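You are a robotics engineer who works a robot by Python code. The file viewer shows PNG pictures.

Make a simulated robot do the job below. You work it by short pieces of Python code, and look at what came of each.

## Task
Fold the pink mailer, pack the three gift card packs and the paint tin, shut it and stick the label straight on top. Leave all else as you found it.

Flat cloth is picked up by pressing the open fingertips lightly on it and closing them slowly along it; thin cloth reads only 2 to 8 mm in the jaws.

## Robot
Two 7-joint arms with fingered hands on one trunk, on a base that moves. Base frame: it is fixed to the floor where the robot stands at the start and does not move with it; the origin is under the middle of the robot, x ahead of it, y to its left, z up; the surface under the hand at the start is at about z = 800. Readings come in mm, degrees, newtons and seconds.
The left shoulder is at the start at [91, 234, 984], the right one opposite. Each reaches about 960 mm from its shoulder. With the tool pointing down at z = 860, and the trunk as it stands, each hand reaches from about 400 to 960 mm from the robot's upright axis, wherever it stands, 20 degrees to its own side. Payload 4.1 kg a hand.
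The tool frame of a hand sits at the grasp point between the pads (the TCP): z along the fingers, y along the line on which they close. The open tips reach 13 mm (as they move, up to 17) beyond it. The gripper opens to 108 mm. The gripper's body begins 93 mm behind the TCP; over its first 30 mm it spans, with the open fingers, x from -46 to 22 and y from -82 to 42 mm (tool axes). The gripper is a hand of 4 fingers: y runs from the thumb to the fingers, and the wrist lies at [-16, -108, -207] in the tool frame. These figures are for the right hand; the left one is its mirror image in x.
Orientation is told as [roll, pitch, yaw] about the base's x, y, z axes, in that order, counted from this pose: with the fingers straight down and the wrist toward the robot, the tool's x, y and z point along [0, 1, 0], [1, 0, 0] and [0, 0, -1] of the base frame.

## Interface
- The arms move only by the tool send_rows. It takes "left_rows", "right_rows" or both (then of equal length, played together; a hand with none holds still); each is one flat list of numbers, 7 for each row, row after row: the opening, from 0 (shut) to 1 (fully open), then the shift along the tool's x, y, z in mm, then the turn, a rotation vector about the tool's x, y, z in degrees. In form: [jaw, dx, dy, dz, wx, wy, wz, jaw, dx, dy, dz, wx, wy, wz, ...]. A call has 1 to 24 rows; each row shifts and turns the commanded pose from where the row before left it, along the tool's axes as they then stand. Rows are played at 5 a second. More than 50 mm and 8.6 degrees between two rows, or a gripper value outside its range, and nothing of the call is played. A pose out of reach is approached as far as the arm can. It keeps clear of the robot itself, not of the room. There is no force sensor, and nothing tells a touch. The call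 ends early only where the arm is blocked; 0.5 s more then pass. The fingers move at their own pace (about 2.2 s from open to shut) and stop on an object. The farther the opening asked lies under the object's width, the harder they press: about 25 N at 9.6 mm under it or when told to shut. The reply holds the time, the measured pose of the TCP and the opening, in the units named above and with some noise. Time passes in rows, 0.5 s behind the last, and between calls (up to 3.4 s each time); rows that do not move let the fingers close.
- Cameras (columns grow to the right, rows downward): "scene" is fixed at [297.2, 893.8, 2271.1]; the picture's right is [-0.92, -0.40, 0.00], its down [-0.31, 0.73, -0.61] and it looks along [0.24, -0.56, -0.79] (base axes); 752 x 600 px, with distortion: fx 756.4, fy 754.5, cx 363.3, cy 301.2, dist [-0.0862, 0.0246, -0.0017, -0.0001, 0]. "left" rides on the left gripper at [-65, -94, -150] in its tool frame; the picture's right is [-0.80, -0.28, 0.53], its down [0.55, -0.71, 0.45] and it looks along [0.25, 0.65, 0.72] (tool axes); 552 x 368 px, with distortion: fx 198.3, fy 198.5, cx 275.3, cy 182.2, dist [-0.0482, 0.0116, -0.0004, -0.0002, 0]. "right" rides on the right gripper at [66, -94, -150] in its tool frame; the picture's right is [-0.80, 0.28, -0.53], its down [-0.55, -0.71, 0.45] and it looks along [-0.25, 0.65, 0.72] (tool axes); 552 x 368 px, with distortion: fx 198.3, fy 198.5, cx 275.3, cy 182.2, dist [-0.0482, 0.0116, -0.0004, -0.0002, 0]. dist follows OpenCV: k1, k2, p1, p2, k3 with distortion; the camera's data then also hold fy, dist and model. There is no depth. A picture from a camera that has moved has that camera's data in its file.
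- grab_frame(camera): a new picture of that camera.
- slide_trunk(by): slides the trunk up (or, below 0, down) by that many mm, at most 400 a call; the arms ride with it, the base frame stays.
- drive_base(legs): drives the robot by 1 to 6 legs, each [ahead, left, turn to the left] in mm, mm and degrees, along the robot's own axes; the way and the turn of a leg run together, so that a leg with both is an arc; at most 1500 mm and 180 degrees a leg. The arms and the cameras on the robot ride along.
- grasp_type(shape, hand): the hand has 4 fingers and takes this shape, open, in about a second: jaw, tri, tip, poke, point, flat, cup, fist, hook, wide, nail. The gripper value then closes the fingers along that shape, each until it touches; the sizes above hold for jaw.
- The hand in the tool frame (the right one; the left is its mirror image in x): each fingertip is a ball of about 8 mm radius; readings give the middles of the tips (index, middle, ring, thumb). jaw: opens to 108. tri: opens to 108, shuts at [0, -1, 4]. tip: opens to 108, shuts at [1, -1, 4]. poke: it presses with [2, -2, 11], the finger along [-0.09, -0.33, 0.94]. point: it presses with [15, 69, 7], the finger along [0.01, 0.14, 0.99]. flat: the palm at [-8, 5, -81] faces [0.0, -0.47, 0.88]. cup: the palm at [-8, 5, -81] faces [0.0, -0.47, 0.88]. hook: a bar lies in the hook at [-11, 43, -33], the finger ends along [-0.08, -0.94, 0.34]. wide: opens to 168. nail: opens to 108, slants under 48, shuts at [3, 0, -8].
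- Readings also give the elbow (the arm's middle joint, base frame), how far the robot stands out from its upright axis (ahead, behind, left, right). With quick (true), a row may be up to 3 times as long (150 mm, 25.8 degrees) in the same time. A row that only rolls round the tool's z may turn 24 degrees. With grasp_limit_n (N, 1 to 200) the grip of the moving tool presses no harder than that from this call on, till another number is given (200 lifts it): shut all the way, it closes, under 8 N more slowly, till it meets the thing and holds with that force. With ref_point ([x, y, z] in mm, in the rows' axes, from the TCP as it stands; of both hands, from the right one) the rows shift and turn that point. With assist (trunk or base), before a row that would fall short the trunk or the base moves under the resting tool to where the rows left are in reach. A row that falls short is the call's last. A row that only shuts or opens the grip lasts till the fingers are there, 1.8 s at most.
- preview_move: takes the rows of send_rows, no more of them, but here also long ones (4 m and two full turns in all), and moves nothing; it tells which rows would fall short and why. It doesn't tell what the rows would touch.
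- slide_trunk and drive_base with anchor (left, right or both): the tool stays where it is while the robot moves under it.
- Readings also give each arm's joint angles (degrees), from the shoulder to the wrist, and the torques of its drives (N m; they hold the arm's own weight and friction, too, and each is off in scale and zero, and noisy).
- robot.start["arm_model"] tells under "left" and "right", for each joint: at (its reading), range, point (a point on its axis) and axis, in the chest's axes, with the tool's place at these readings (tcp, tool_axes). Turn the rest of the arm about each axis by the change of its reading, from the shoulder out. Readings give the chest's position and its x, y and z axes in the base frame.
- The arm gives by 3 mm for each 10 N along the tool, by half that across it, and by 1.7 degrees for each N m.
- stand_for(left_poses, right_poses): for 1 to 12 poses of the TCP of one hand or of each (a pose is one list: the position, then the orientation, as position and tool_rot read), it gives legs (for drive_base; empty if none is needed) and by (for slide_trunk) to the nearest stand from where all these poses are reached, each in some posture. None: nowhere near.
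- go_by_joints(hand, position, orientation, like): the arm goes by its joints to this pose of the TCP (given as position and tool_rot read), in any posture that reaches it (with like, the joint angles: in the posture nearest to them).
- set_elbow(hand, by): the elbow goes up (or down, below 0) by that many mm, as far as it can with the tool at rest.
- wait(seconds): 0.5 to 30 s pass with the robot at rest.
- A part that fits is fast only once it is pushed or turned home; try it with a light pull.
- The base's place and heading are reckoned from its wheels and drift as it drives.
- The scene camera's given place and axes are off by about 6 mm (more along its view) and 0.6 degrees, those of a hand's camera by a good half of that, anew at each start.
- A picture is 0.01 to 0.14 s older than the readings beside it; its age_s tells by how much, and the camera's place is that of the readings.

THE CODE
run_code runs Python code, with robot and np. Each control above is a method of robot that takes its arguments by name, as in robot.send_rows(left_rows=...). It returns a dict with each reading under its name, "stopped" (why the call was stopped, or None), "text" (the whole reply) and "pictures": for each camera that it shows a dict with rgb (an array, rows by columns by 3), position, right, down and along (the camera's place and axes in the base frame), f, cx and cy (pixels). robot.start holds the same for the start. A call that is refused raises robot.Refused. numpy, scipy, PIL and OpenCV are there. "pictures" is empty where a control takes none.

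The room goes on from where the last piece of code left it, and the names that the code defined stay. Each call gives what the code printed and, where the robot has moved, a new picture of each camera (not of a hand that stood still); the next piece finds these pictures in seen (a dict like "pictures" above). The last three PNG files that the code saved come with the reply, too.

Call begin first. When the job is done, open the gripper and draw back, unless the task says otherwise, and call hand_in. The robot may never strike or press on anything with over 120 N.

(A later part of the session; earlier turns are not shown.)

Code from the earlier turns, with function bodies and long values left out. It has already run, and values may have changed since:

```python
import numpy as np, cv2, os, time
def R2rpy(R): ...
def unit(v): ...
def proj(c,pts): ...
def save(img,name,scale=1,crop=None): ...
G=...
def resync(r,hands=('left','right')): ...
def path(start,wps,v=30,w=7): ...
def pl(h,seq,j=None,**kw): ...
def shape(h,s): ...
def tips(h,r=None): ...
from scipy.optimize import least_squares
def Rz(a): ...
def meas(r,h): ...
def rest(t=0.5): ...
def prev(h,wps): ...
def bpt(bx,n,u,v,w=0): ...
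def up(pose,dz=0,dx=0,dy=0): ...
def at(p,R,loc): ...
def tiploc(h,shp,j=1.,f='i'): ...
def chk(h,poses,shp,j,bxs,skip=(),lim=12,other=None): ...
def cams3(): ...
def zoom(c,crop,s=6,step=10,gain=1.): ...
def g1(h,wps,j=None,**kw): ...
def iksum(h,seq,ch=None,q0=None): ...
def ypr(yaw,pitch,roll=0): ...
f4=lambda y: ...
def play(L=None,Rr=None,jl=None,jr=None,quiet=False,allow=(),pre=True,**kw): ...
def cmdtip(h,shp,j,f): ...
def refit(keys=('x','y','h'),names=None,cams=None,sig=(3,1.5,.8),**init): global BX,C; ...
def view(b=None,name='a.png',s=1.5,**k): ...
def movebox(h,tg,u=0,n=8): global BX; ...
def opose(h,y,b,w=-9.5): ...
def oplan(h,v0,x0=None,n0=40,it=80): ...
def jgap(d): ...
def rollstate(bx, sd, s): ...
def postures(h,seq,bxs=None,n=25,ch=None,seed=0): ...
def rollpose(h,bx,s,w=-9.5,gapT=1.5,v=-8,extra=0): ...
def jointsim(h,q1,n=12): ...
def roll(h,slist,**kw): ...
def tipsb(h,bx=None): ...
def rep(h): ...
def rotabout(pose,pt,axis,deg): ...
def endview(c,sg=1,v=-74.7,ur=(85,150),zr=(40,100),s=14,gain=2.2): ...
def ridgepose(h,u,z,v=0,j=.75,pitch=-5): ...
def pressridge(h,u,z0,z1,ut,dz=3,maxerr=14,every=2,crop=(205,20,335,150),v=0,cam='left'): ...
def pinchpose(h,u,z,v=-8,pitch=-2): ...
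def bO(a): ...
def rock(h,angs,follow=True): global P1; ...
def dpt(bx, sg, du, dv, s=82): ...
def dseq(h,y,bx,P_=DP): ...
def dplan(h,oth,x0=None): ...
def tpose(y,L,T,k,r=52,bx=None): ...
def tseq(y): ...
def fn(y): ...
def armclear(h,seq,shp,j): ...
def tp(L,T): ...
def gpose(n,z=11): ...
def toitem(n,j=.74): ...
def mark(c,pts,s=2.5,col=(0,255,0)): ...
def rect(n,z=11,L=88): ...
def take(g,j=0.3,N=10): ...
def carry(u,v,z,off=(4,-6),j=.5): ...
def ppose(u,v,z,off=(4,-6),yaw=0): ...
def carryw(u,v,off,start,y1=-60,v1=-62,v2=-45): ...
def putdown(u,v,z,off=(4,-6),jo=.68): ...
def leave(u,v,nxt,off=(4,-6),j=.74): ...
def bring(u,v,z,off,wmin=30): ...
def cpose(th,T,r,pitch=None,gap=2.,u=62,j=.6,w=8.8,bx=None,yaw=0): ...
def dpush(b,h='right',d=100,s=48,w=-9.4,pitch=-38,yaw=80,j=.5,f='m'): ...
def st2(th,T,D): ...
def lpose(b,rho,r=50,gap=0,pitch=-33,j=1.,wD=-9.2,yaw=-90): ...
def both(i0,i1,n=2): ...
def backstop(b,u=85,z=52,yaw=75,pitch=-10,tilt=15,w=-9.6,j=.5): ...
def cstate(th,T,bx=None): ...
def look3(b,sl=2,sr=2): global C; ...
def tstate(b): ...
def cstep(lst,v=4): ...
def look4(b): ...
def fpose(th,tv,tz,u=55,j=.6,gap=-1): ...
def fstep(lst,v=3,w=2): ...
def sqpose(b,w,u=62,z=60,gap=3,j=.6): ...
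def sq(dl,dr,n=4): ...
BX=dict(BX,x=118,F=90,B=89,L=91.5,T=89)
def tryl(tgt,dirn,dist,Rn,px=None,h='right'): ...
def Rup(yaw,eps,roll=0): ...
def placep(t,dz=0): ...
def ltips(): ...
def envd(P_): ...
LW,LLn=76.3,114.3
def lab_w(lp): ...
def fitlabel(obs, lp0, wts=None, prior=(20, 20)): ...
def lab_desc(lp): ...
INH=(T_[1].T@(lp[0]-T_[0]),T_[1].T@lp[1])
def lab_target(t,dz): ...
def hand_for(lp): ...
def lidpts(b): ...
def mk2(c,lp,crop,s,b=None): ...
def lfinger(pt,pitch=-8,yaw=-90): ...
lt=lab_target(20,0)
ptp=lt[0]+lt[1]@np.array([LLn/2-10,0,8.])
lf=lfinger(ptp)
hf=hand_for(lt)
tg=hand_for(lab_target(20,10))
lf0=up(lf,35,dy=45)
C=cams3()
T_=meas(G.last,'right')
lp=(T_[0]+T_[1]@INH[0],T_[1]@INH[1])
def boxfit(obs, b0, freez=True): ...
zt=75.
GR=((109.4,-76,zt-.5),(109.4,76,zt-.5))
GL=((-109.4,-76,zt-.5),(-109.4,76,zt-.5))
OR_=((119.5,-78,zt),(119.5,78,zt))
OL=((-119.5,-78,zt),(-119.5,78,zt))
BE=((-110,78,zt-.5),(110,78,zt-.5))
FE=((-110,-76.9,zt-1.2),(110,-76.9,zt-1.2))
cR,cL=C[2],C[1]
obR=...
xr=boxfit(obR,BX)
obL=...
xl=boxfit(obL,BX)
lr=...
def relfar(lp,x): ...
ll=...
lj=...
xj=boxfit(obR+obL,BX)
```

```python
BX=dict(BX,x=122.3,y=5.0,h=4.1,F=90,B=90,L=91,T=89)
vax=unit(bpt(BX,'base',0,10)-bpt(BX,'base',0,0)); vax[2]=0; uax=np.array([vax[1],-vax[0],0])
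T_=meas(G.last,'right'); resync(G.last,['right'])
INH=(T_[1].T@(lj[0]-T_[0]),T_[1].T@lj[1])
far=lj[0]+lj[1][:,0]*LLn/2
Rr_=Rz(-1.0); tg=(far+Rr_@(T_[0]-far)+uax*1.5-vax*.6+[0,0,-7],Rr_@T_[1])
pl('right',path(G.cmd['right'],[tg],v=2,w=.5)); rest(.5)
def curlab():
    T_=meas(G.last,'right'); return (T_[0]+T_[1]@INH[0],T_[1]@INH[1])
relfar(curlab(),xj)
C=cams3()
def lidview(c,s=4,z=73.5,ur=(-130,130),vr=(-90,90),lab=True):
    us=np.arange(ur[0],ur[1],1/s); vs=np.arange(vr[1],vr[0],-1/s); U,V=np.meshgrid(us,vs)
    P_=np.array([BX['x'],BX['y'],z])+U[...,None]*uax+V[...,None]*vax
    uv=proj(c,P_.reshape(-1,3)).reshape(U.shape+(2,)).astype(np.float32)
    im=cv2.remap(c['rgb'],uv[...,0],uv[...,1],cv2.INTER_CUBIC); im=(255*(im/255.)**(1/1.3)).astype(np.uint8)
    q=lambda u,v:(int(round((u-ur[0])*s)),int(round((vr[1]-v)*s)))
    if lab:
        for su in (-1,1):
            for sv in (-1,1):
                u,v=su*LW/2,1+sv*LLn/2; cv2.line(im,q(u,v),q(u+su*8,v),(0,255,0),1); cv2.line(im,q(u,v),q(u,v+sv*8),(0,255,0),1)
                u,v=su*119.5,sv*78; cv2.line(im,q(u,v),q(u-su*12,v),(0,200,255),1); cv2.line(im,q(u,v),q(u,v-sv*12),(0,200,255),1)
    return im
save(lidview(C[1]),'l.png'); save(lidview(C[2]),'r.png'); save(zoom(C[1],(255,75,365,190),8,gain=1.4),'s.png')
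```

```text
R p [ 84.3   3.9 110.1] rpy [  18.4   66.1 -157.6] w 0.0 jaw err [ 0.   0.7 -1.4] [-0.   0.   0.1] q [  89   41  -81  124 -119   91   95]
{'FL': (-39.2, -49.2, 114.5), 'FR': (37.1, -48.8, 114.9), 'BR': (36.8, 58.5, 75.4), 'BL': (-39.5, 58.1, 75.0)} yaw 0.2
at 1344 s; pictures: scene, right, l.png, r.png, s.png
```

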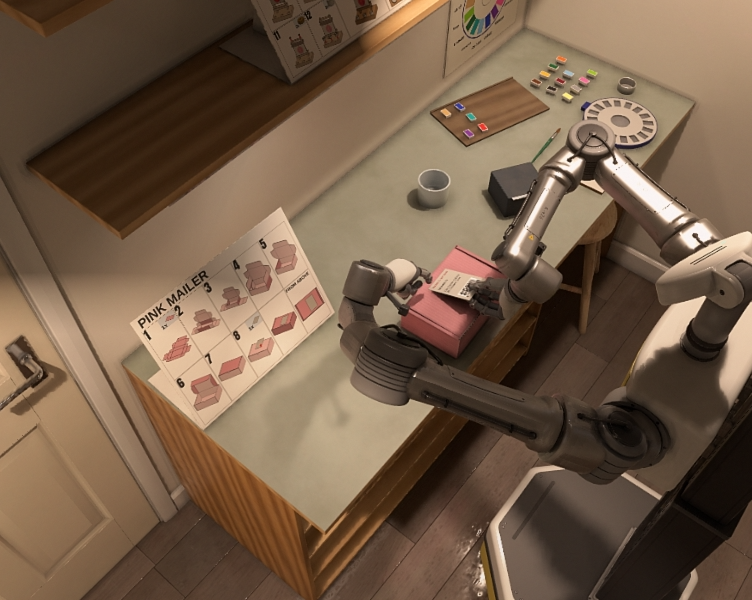

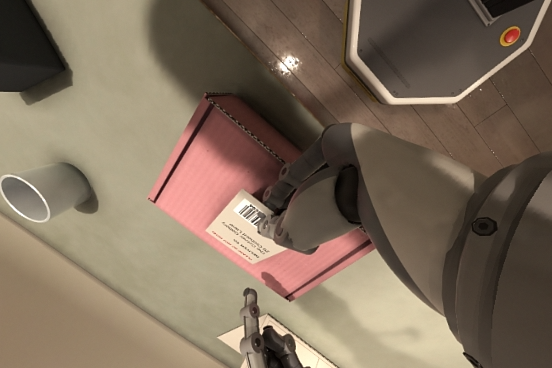

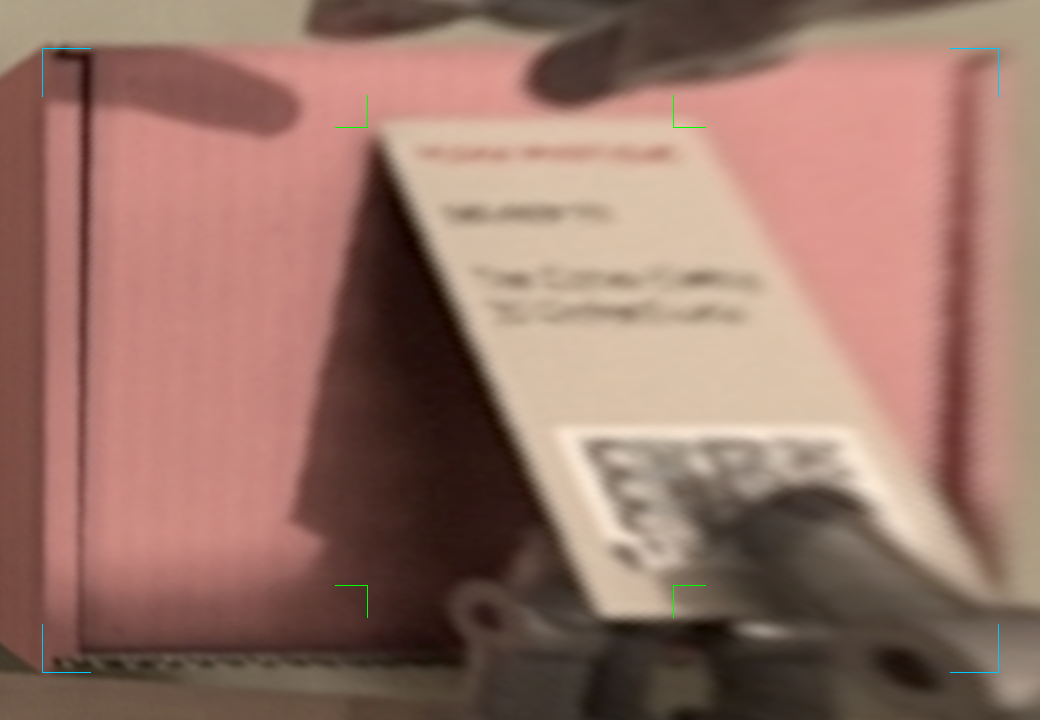

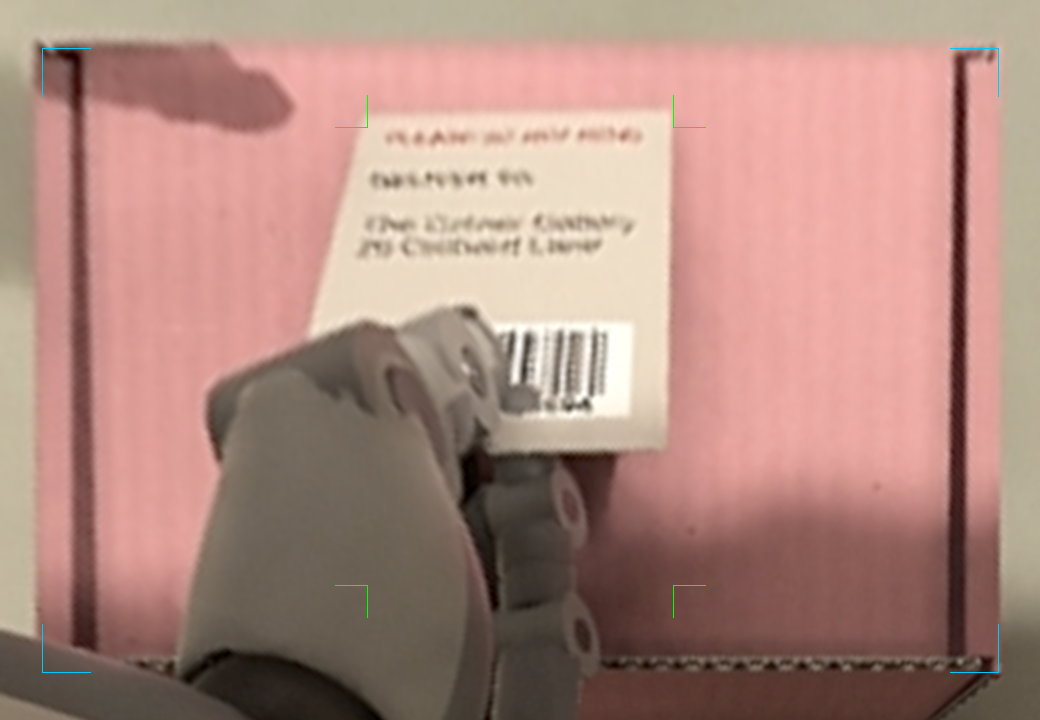

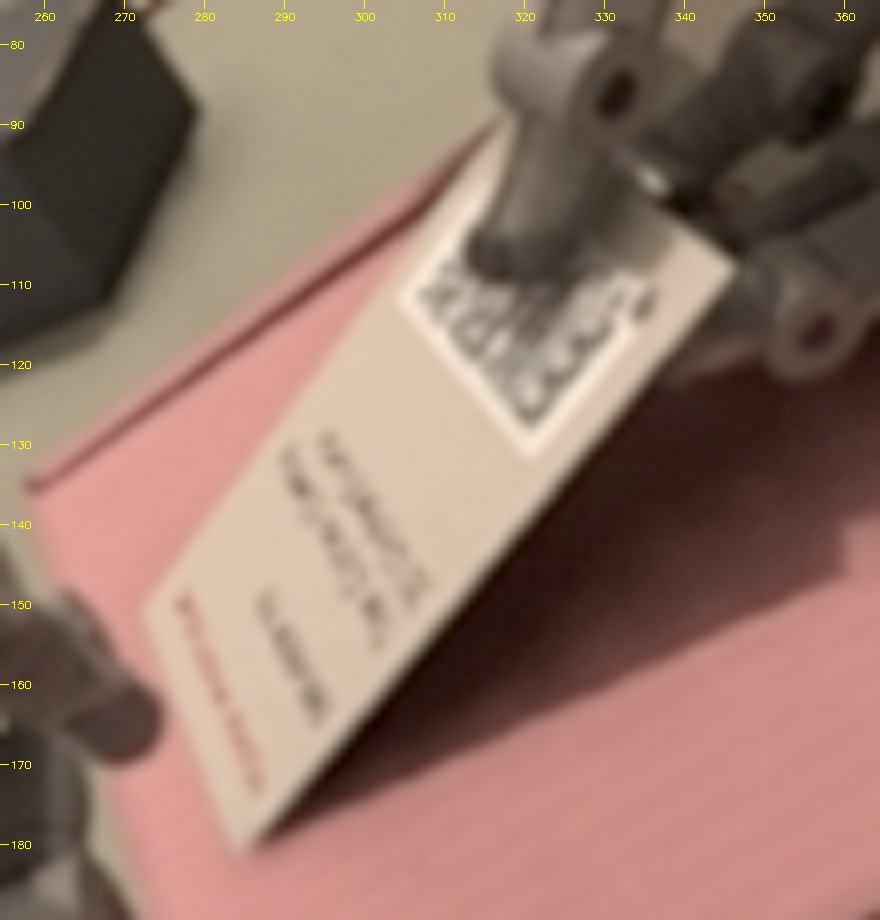

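```python
lp=curlab(); far=lp[0]+lp[1][:,0]*LLn/2; a=G.cmd['right']
Rr_=Rz(-.5); tg=(far+Rr_@(a[0]-far)+uax*.4-vax*.4+[0,0,-1.3],Rr_@a[1])
pl('right',path(a,[tg],v=1,w=.3)); rest(.5); lp=curlab(); relfar(lp,xj)
ptp=lp[0]+lp[1]@np.array([LLn/2-11,0,8.3]); print(np.round(ptp,1))
lf=lfinger(ptp)
g1('left',[up(lf,20),up(lf,5)],v=12)
C=cams3(); rep('left')
save(zoom(C[1],(235,75,365,200),7,gain=1.4),'l.png'); save(zoom(C[2],(180,170,320,310),7,gain=1.3),'r.png')
```

```text
R p [ 83.9   3.8 108.5] rpy [  18.5   66.  -158.1] w 0.0 jaw err [ 0.1  0.3 -1.7] [-0.1  0.1  0. ] q [  89   41  -81  123 -119   91   96]
{'FL': (-39.3, -49.1, 112.9), 'FR': (37.0, -49.5, 113.4), 'BR': (37.8, 57.7, 73.8), 'BL': (-38.5, 58.1, 73.3)} yaw -0.5
[172.7   8.8  84. ]
L p [182.8  76.   78.6] rpy [  0.2  -7.8 -86.1] w 0.0 point err [0. 0. 0.] [0. 0. 0.] q [ 101   44 -123   90    3   26   85]
j 1.00 w 0.0 err [0. 0. 0.] [0. 0. 0.] tips u,z [(0.8, 86.8), (-82.0, 136.7), (-85.9, 144.4), (-36.6, 110.8)]
at 1348 s; pictures: scene, left, l.png, r.png
```

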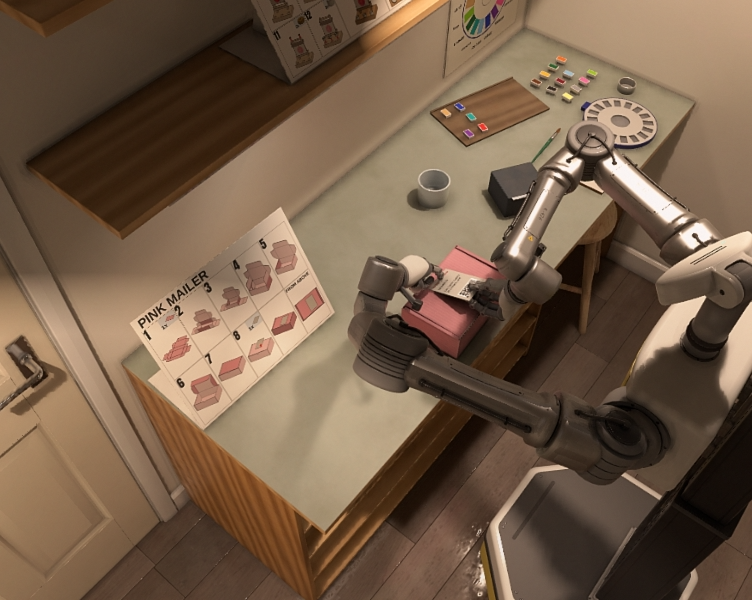

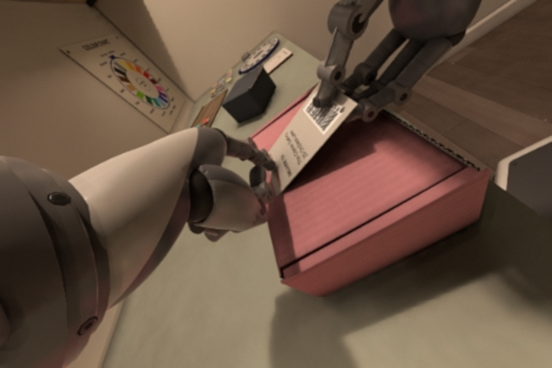

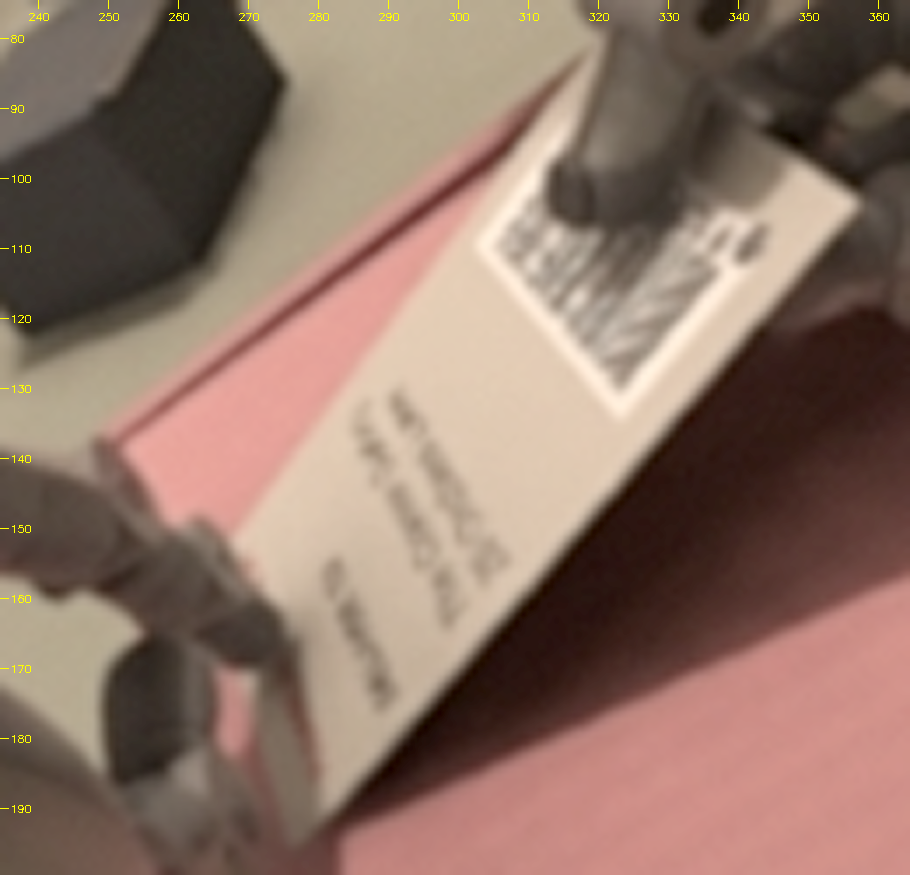

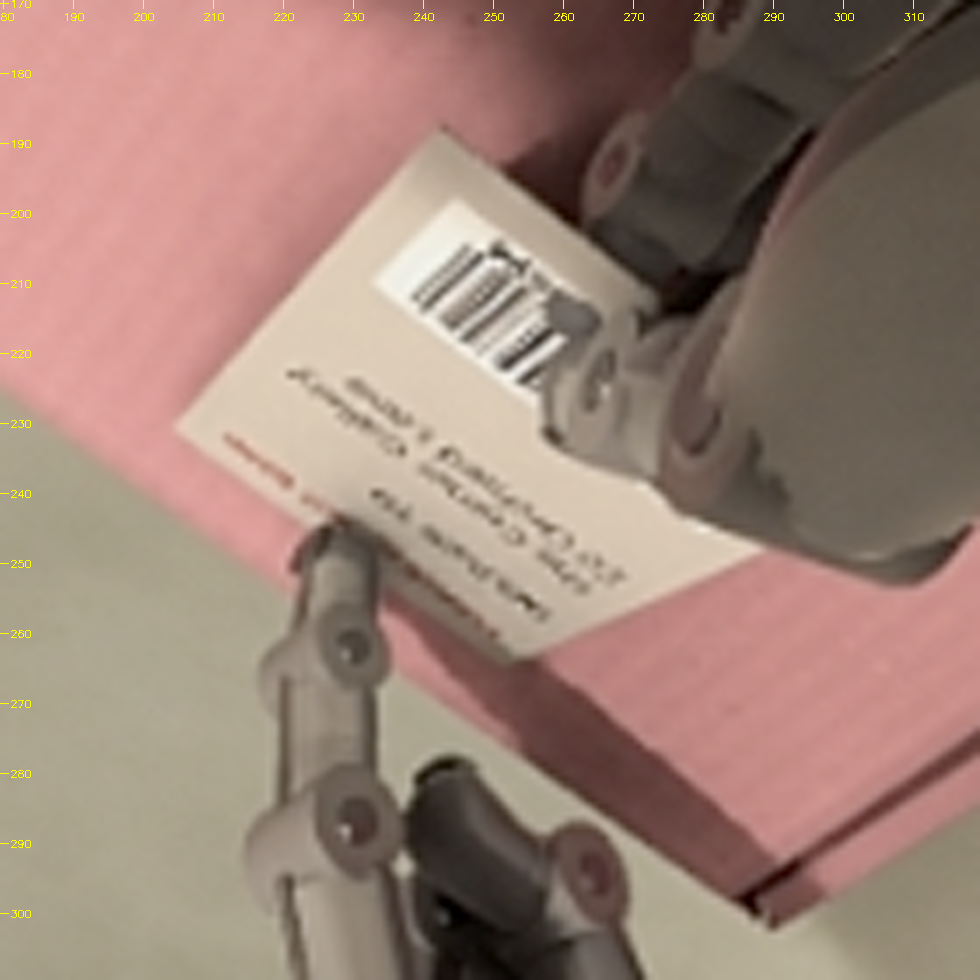

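```python
a=G.cmd['left']
pl('left',path(a,[up(a,-6.5)],v=1.7)); rest(.5); rep('left')
a=G.cmd['right']; am=meas(G.last,'right')
for d in (0,5,10,15,20,25,35):
    lo=None
    for dz in np.arange(8,-30,-1.):
        c=chk('right',[(am[0]-vax*d+[0,0,dz],am[1])],'jaw',.12,BX,lim=3)
        if c: break
        lo=dz
    print(d,lo,c)
C=cams3()
save(zoom(C[1],(235,75,365,200),7,gain=1.4),'l.png'); save(lidview(C[2]),'r.png')
```

```text
L p [182.3  76.   73.4] rpy [ -0.   -8.5 -86. ] w 103.8 point err [-0.5 -0.   1.3] [-0.7  0.1  0.1] q [ 100   44 -122   90    3   26   84]
j 1.00 w 0.0 err [-0.4 -0.1  1.5] [-0.7  0.1  0.1] tips u,z [(1.3, 82.6), (-82.7, 131.4), (-86.6, 139.0), (-36.9, 106.2)]
0 1.0 {'F': (2.7, 'm', 0)}
5 0.0 {'F': (2.0, 'm', 0)}
10 0.0 {'F': (2.4, 'm', 0)}
15 0.0 {'F': (2.9, 'm', 0)}
20 -1.0 {'F': (2.2, 'm', 0)}
25 -2.0 {'F': (2.7, 'm', 0)}
35 -5.0 {'F': (2.8, 'mT', 0)}
at 1350 s; pictures: scene, left, l.png, r.png
```

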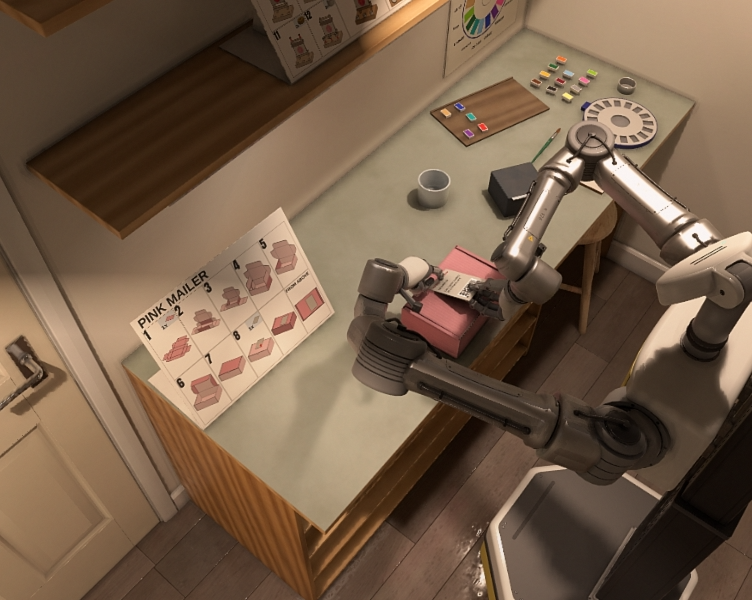

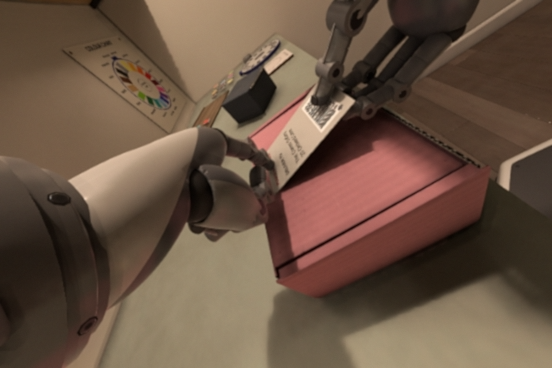

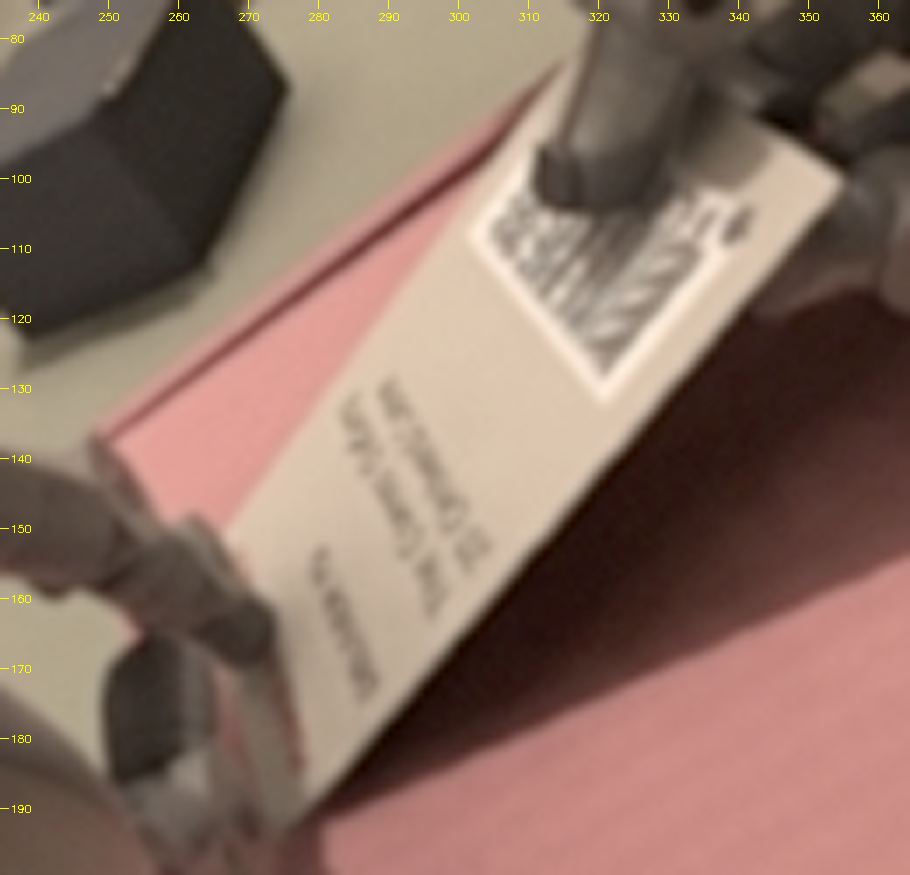

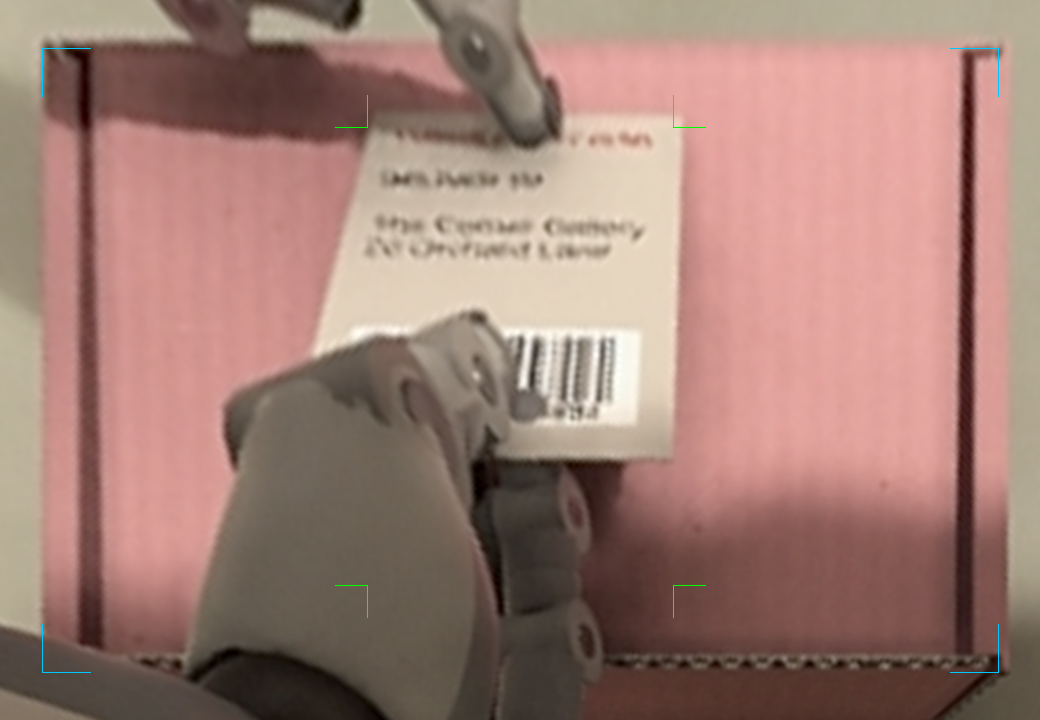

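```python
a=G.cmd['right']
pl('right',[up(a,1),up(a,2),up(a,2.5)],.12); rest(1); rep('left'); print(np.round(tips('right'),1))
C=cams3()
save(zoom(C[1],(235,60,400,200),6,gain=1.4),'l.png'); save(lidview(C[2]),'r.png')
```

```text
R p [ 83.6   6.7 111.6] rpy [  18.5   66.  -158.1] w 11.8 jaw err [-0.3  3.1 -1.1] [-0.1  0.1  0. ] q [  90   41  -82  123 -118   91   96]
j 1.00 w 0.0 err [-0.4 -0.3  1.4] [-0.7  0.1  0.1] tips u,z [(1.5, 82.5), (-82.5, 131.3), (-86.4, 138.9), (-36.7, 106.1)]
[[ 82.5  -4.4  97.9]
 [ 81.4  13.2  95.3]
 [ 75.1  30.9  95.5]
 [ 91.9   8.2 124.2]]
at 1353 s; pictures: scene, right, l.png, r.png
```

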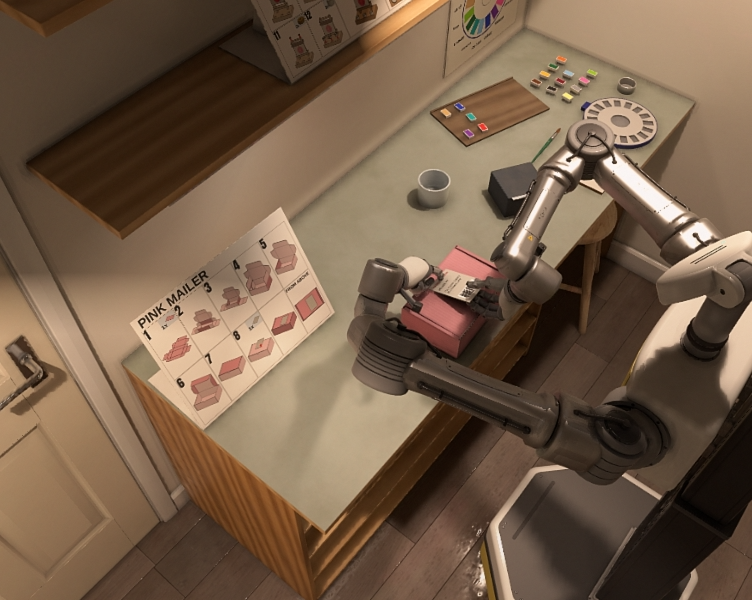

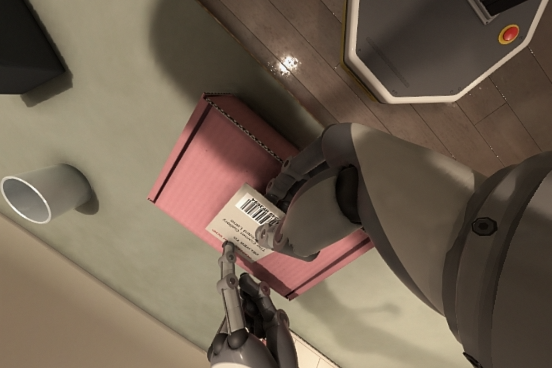

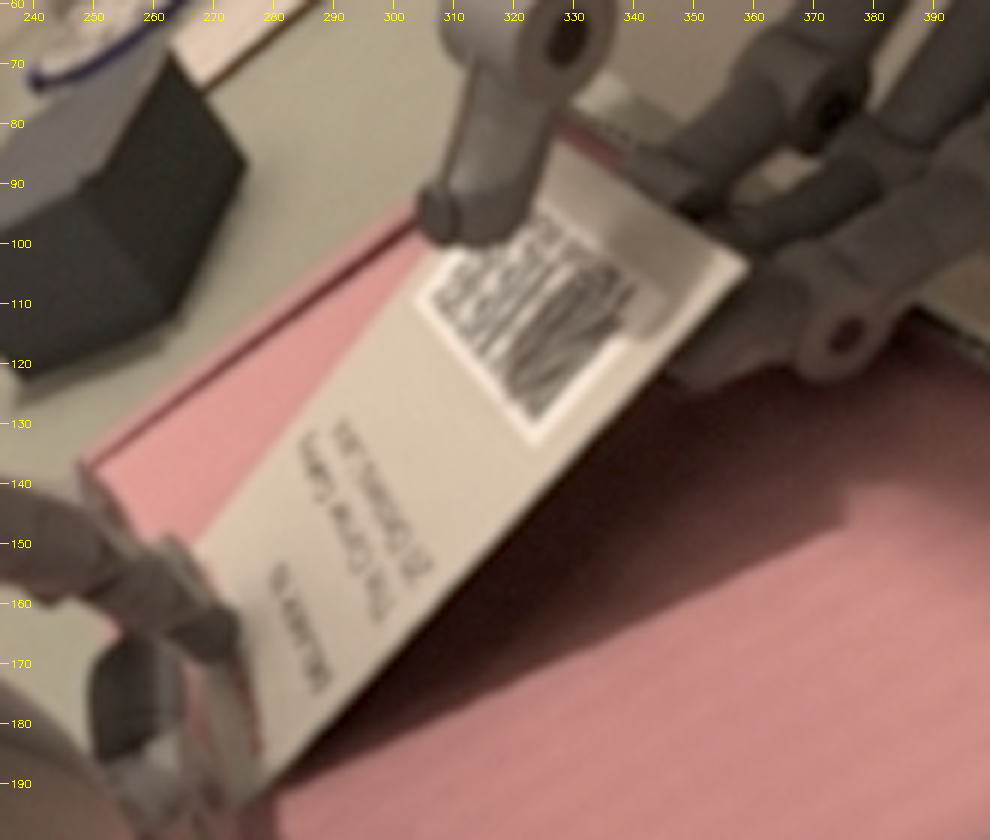

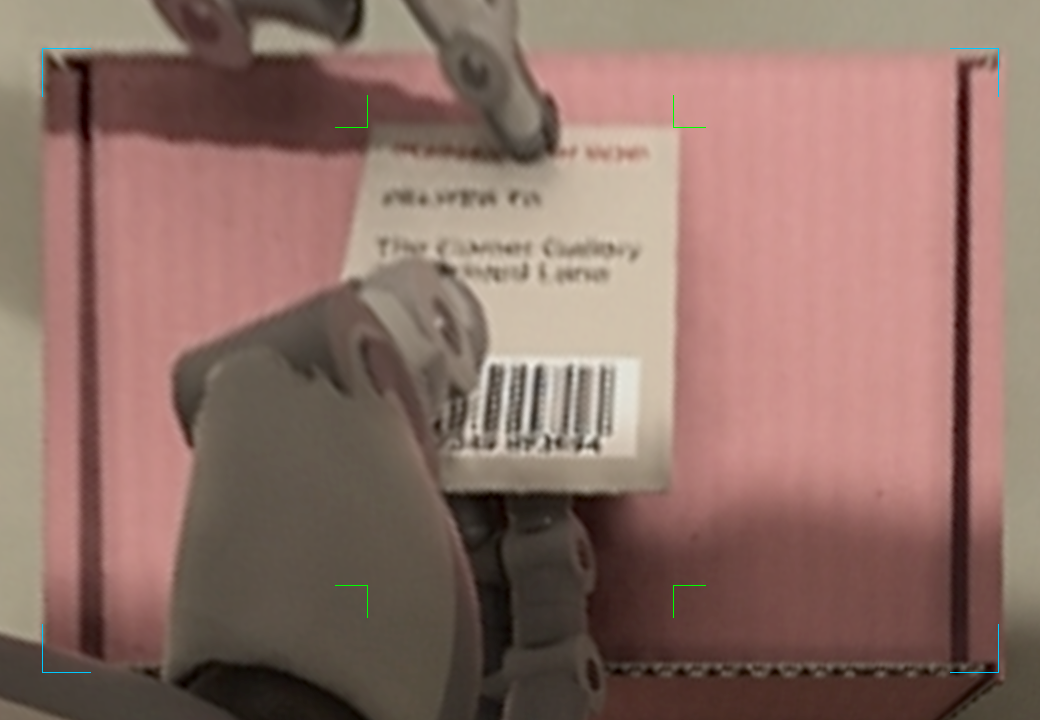

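```python
a=G.cmd['right']; l_=G.cmd['left']
ds=[3,6,9,12,15,18,21,24,27,31,36]
Rq=[(a[0]-vax*d+[0,0,-1*min(d/15,1)],a[1]) for d in ds]; Lq=[up(l_,-np.interp(d,[0,15,24,36],[0,.5,1.2,1.2])) for d in ds]
play(Lq,Rq); rest(.5); rep('left')
C=cams3()
save(zoom(C[1],(235,60,420,220),6,gain=1.4),'l.png'); save(lidview(C[2]),'r.png'); save(lidview(C[1]),'s.png')
```

```text
L p [182.4  76.4  72.7] rpy [  0.1  -8.1 -86. ] w 103.7 point err [-0.4  0.4  1.8] [-0.3  0.1  0.1] q [ 100   44 -122   90    3   26   84]
R p [ 46.    1.9 110.8] rpy [  18.5   66.  -158.1] w 13.1 jaw err [-1.9  0.9 -0.9] [-0.1  0.1  0. ] q [  89   39  -81  129 -118   94  102]
j 1.00 w 103.7 err [-0.2  0.4  1.7] [-0.3  0.1  0.1] tips u,z [(-0.7, 80.9), (-82.7, 130.6), (-86.6, 138.2), (-37.1, 105.0)]
at 1356 s; pictures: scene, right, left, l.png, r.png, s.png
```

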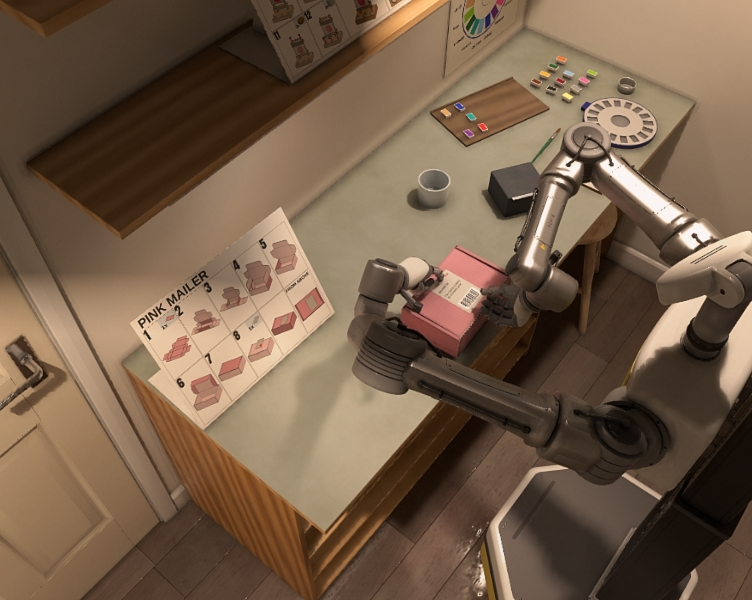

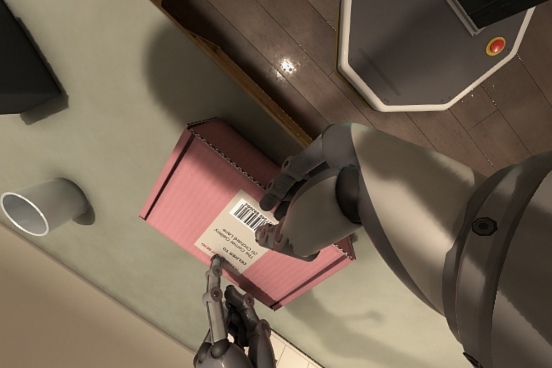

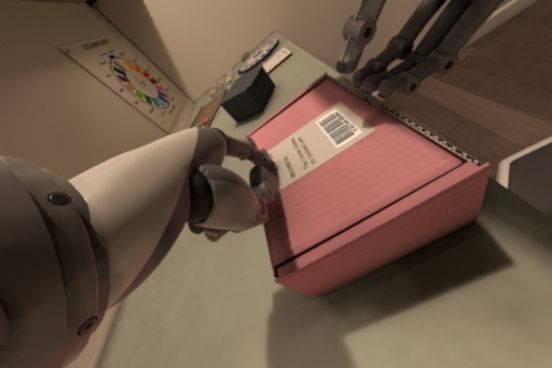

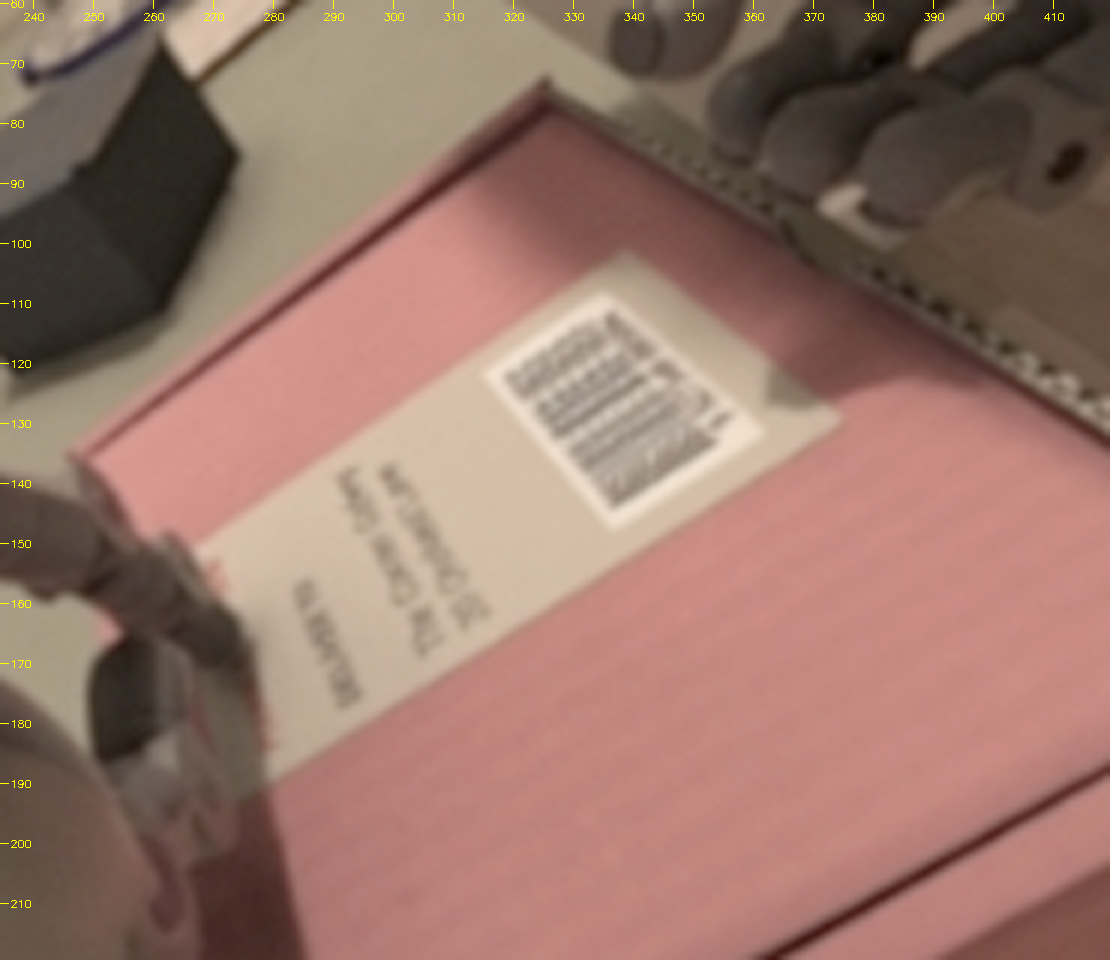

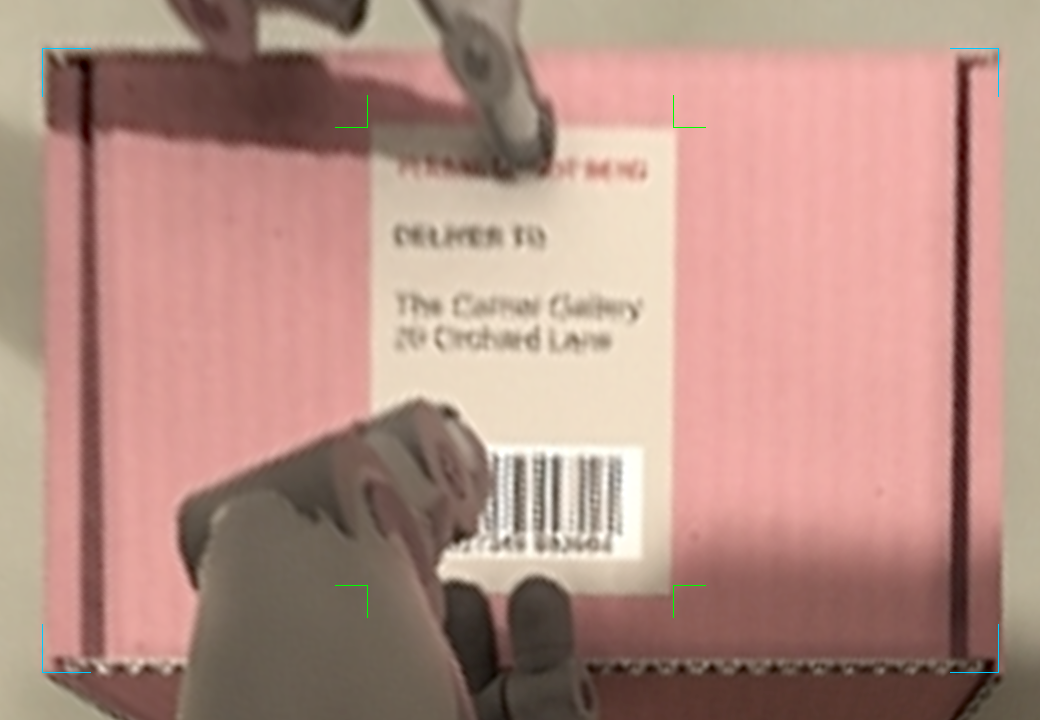

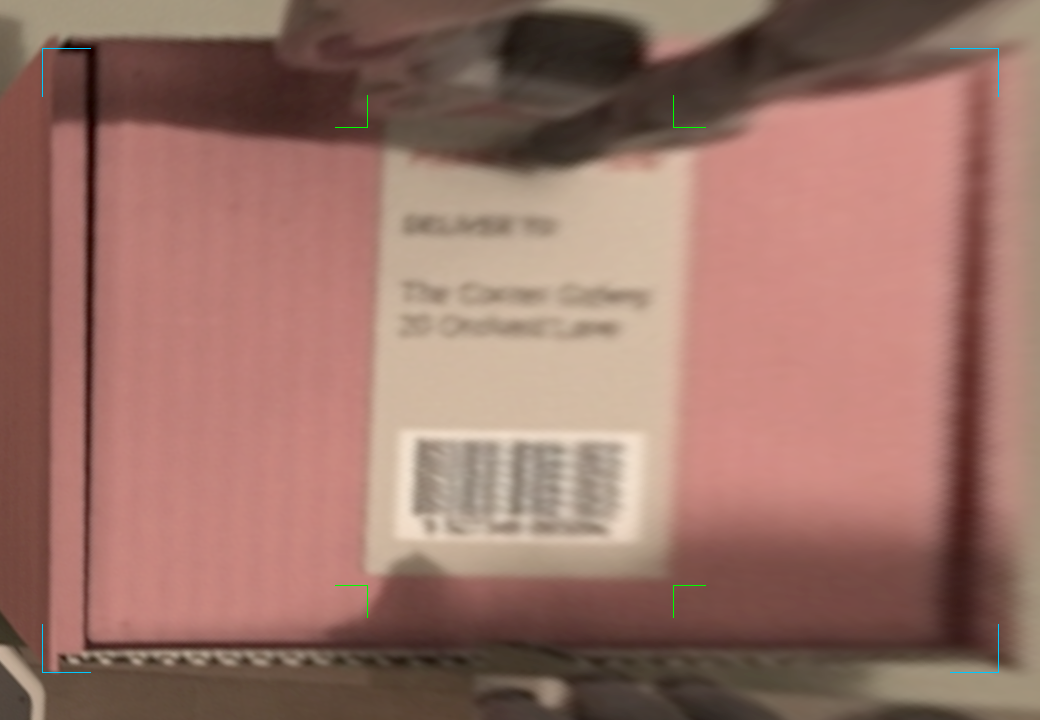

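```python
l_=G.cmd['left']
pl('left',path(l_,[up(l_,-4)],v=1.5)); rest(1.5); rep('left')
a=G.cmd['right']; resync(G.last,['right']); a=G.cmd['right']
g1('right',[up(a,20,dx=-10),up(a,70,dx=0,dy=-140)],j=.5,skip=())
l_=G.cmd['left']
pl('left',path(l_,[up(l_,8)],v=3)+[up(l_,18)]); resync(rest(.5),['left'])
def pressat(u,v,depth=8,hold=1.5):
    p=np.array([BX['x'],BX['y'],0])+u*uax+v*vax; p[2]=72.6+(v-1)*0.02+8.3
    po=lfinger(p)
    pl('left',path(G.cmd['left'],[up(po,12)],v=20),quiet=True); rest(.5); resync(G.last,['left'])
    pl('left',path(G.cmd['left'],[up(po,3)],v=5)+path(up(po,3),[up(po,-depth)],v=2.5),quiet=True); rest(hold)
    m=meas(G.last,'left'); print((u,v),'err',np.round(m[0]-G.cmd['left'][0],1),'pitch',np.round(R2rpy(m[1])[1],1),'tip z',np.round(tips('left')[0][2],1))
    pl('left',path(G.cmd['left'],[up(po,3)],v=4)+[up(po,12)],quiet=True)
pressat(0,1,8,2)
C=cams3(); save(lidview(C[1]),'l.png'); save(lidview(C[2]),'r.png')
```

```text
L p [182.6  76.9  71.5] rpy [  0.1  -8.4 -85.9] w 103.7 point err [-0.2  0.9  4.6] [-0.6  0.1  0.2] q [  99   44 -122   90    3   26   84]
j 1.00 w 0.0 err [-0.5  1.2  4.4] [-0.9  0.   0.1] tips u,z [(-1.0, 80.7), (-84.2, 129.1), (-88.2, 136.7), (-38.3, 104.0)]
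R p [  44.9 -138.6  178.9] rpy [  18.2   66.  -158.8] w 51.8 jaw err [0. 0. 0.] [0. 0. 0.] q [  91   71  -76  139 -109   86   84]
L p [182.5  76.5  87.3] rpy [  0.1  -8.  -86. ] w 103.9 point err [-0.3  0.4  2.4] [-0.2  0.1  0.1] q [ 102   45 -123   90    3   27   85]
(0, 1) err [ 0.7 -1.9  4.5] pitch -9.1 tip z 79.4
at 1371 s; pictures: scene, right, left, l.png, r.png
```

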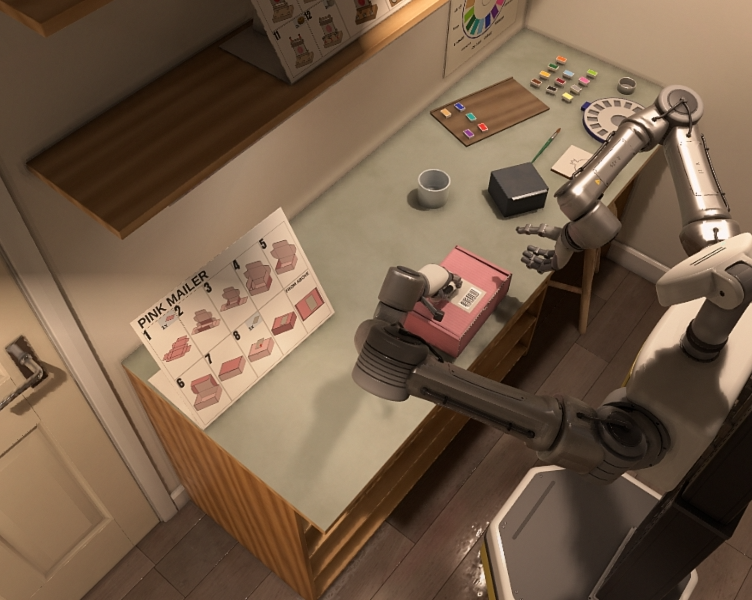

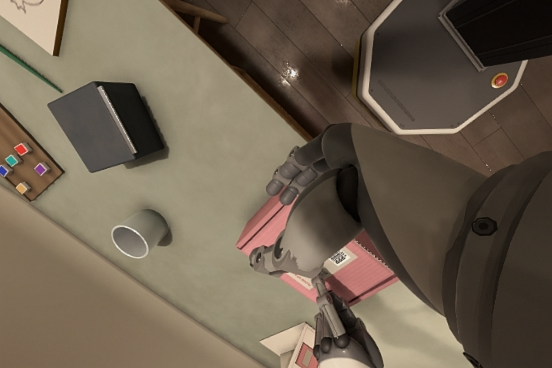

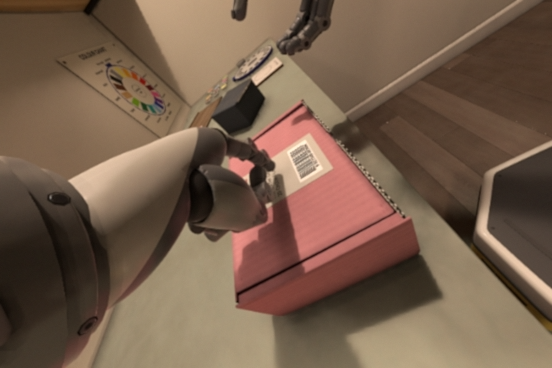

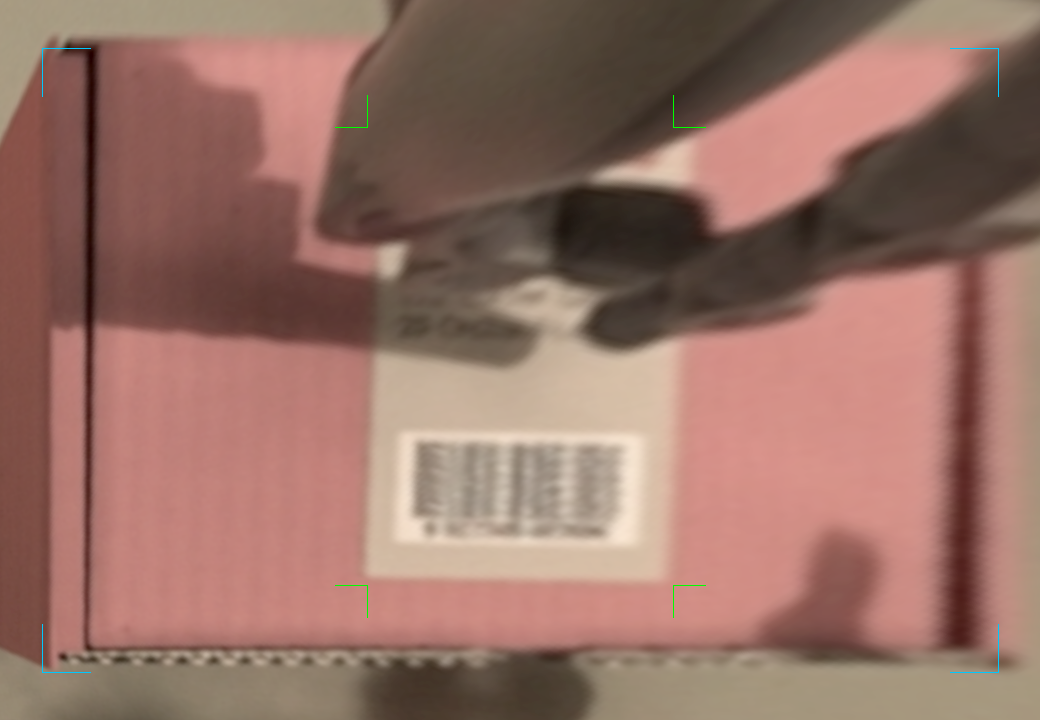

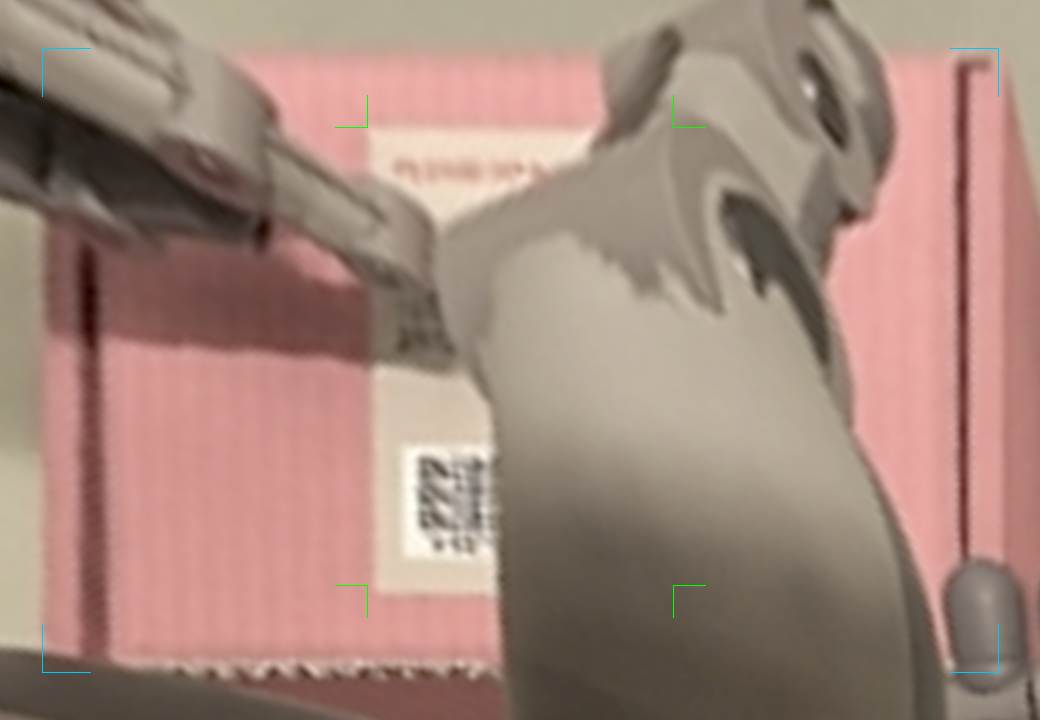

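```python
pts=[(0,-45),(27,-45),(27,-15),(27,17),(27,47),(-27,47),(-27,17),(-27,-15),(-27,-45),(0,-22),(0,24)]
tst=[lfinger(np.array([BX['x'],BX['y'],80])+u*uax+v*vax) for u,v in pts]
print(armclear('left',tst,'point',1.),prev('left',tst))
for u,v in pts: pressat(u,v,8,1)
pressat(0,1,11,3)
C=cams3(); save(lidview(C[1]),'l.png')
```

```text
[125, 102, 120, 142, 166, 199, 179, 161, 148, 136, 164] every row is in reach
(0, -45) err [-0.8  0.7  4.4] pitch -8.6 tip z 77.6
(27, -45) err [-0.9 -1.6  2. ] pitch -9.9 tip z 77.1
(27, -15) err [-3.4  1.1  3.8] pitch -8.9 tip z 78.8
(27, 17) err [ 0.2 -0.1  4.4] pitch -9.2 tip z 79.0
(27, 47) err [ 2.6 -1.7  3.9] pitch -9.2 tip z 79.4
(-27, 47) err [1.4 0.1 5.1] pitch -9.2 tip z 81.6
(-27, 17) err [ 0.9 -0.   3.7] pitch -9.2 tip z 79.3
(-27, -15) err [-0.4 -0.8  4.1] pitch -9.0 tip z 77.9
(-27, -45) err [ 1.7 -1.7  3.2] pitch -9.1 tip z 77.3
(0, -22) err [-0.1 -0.7  3.2] pitch -9.4 tip z 77.9
(0, 24) err [ 1.1 -1.4  5. ] pitch -9.2 tip z 80.6
(0, 1) err [ 1.3 -1.9  6.1] pitch -9.5 tip z 79.3
at 1440 s; pictures: scene, l.png
```

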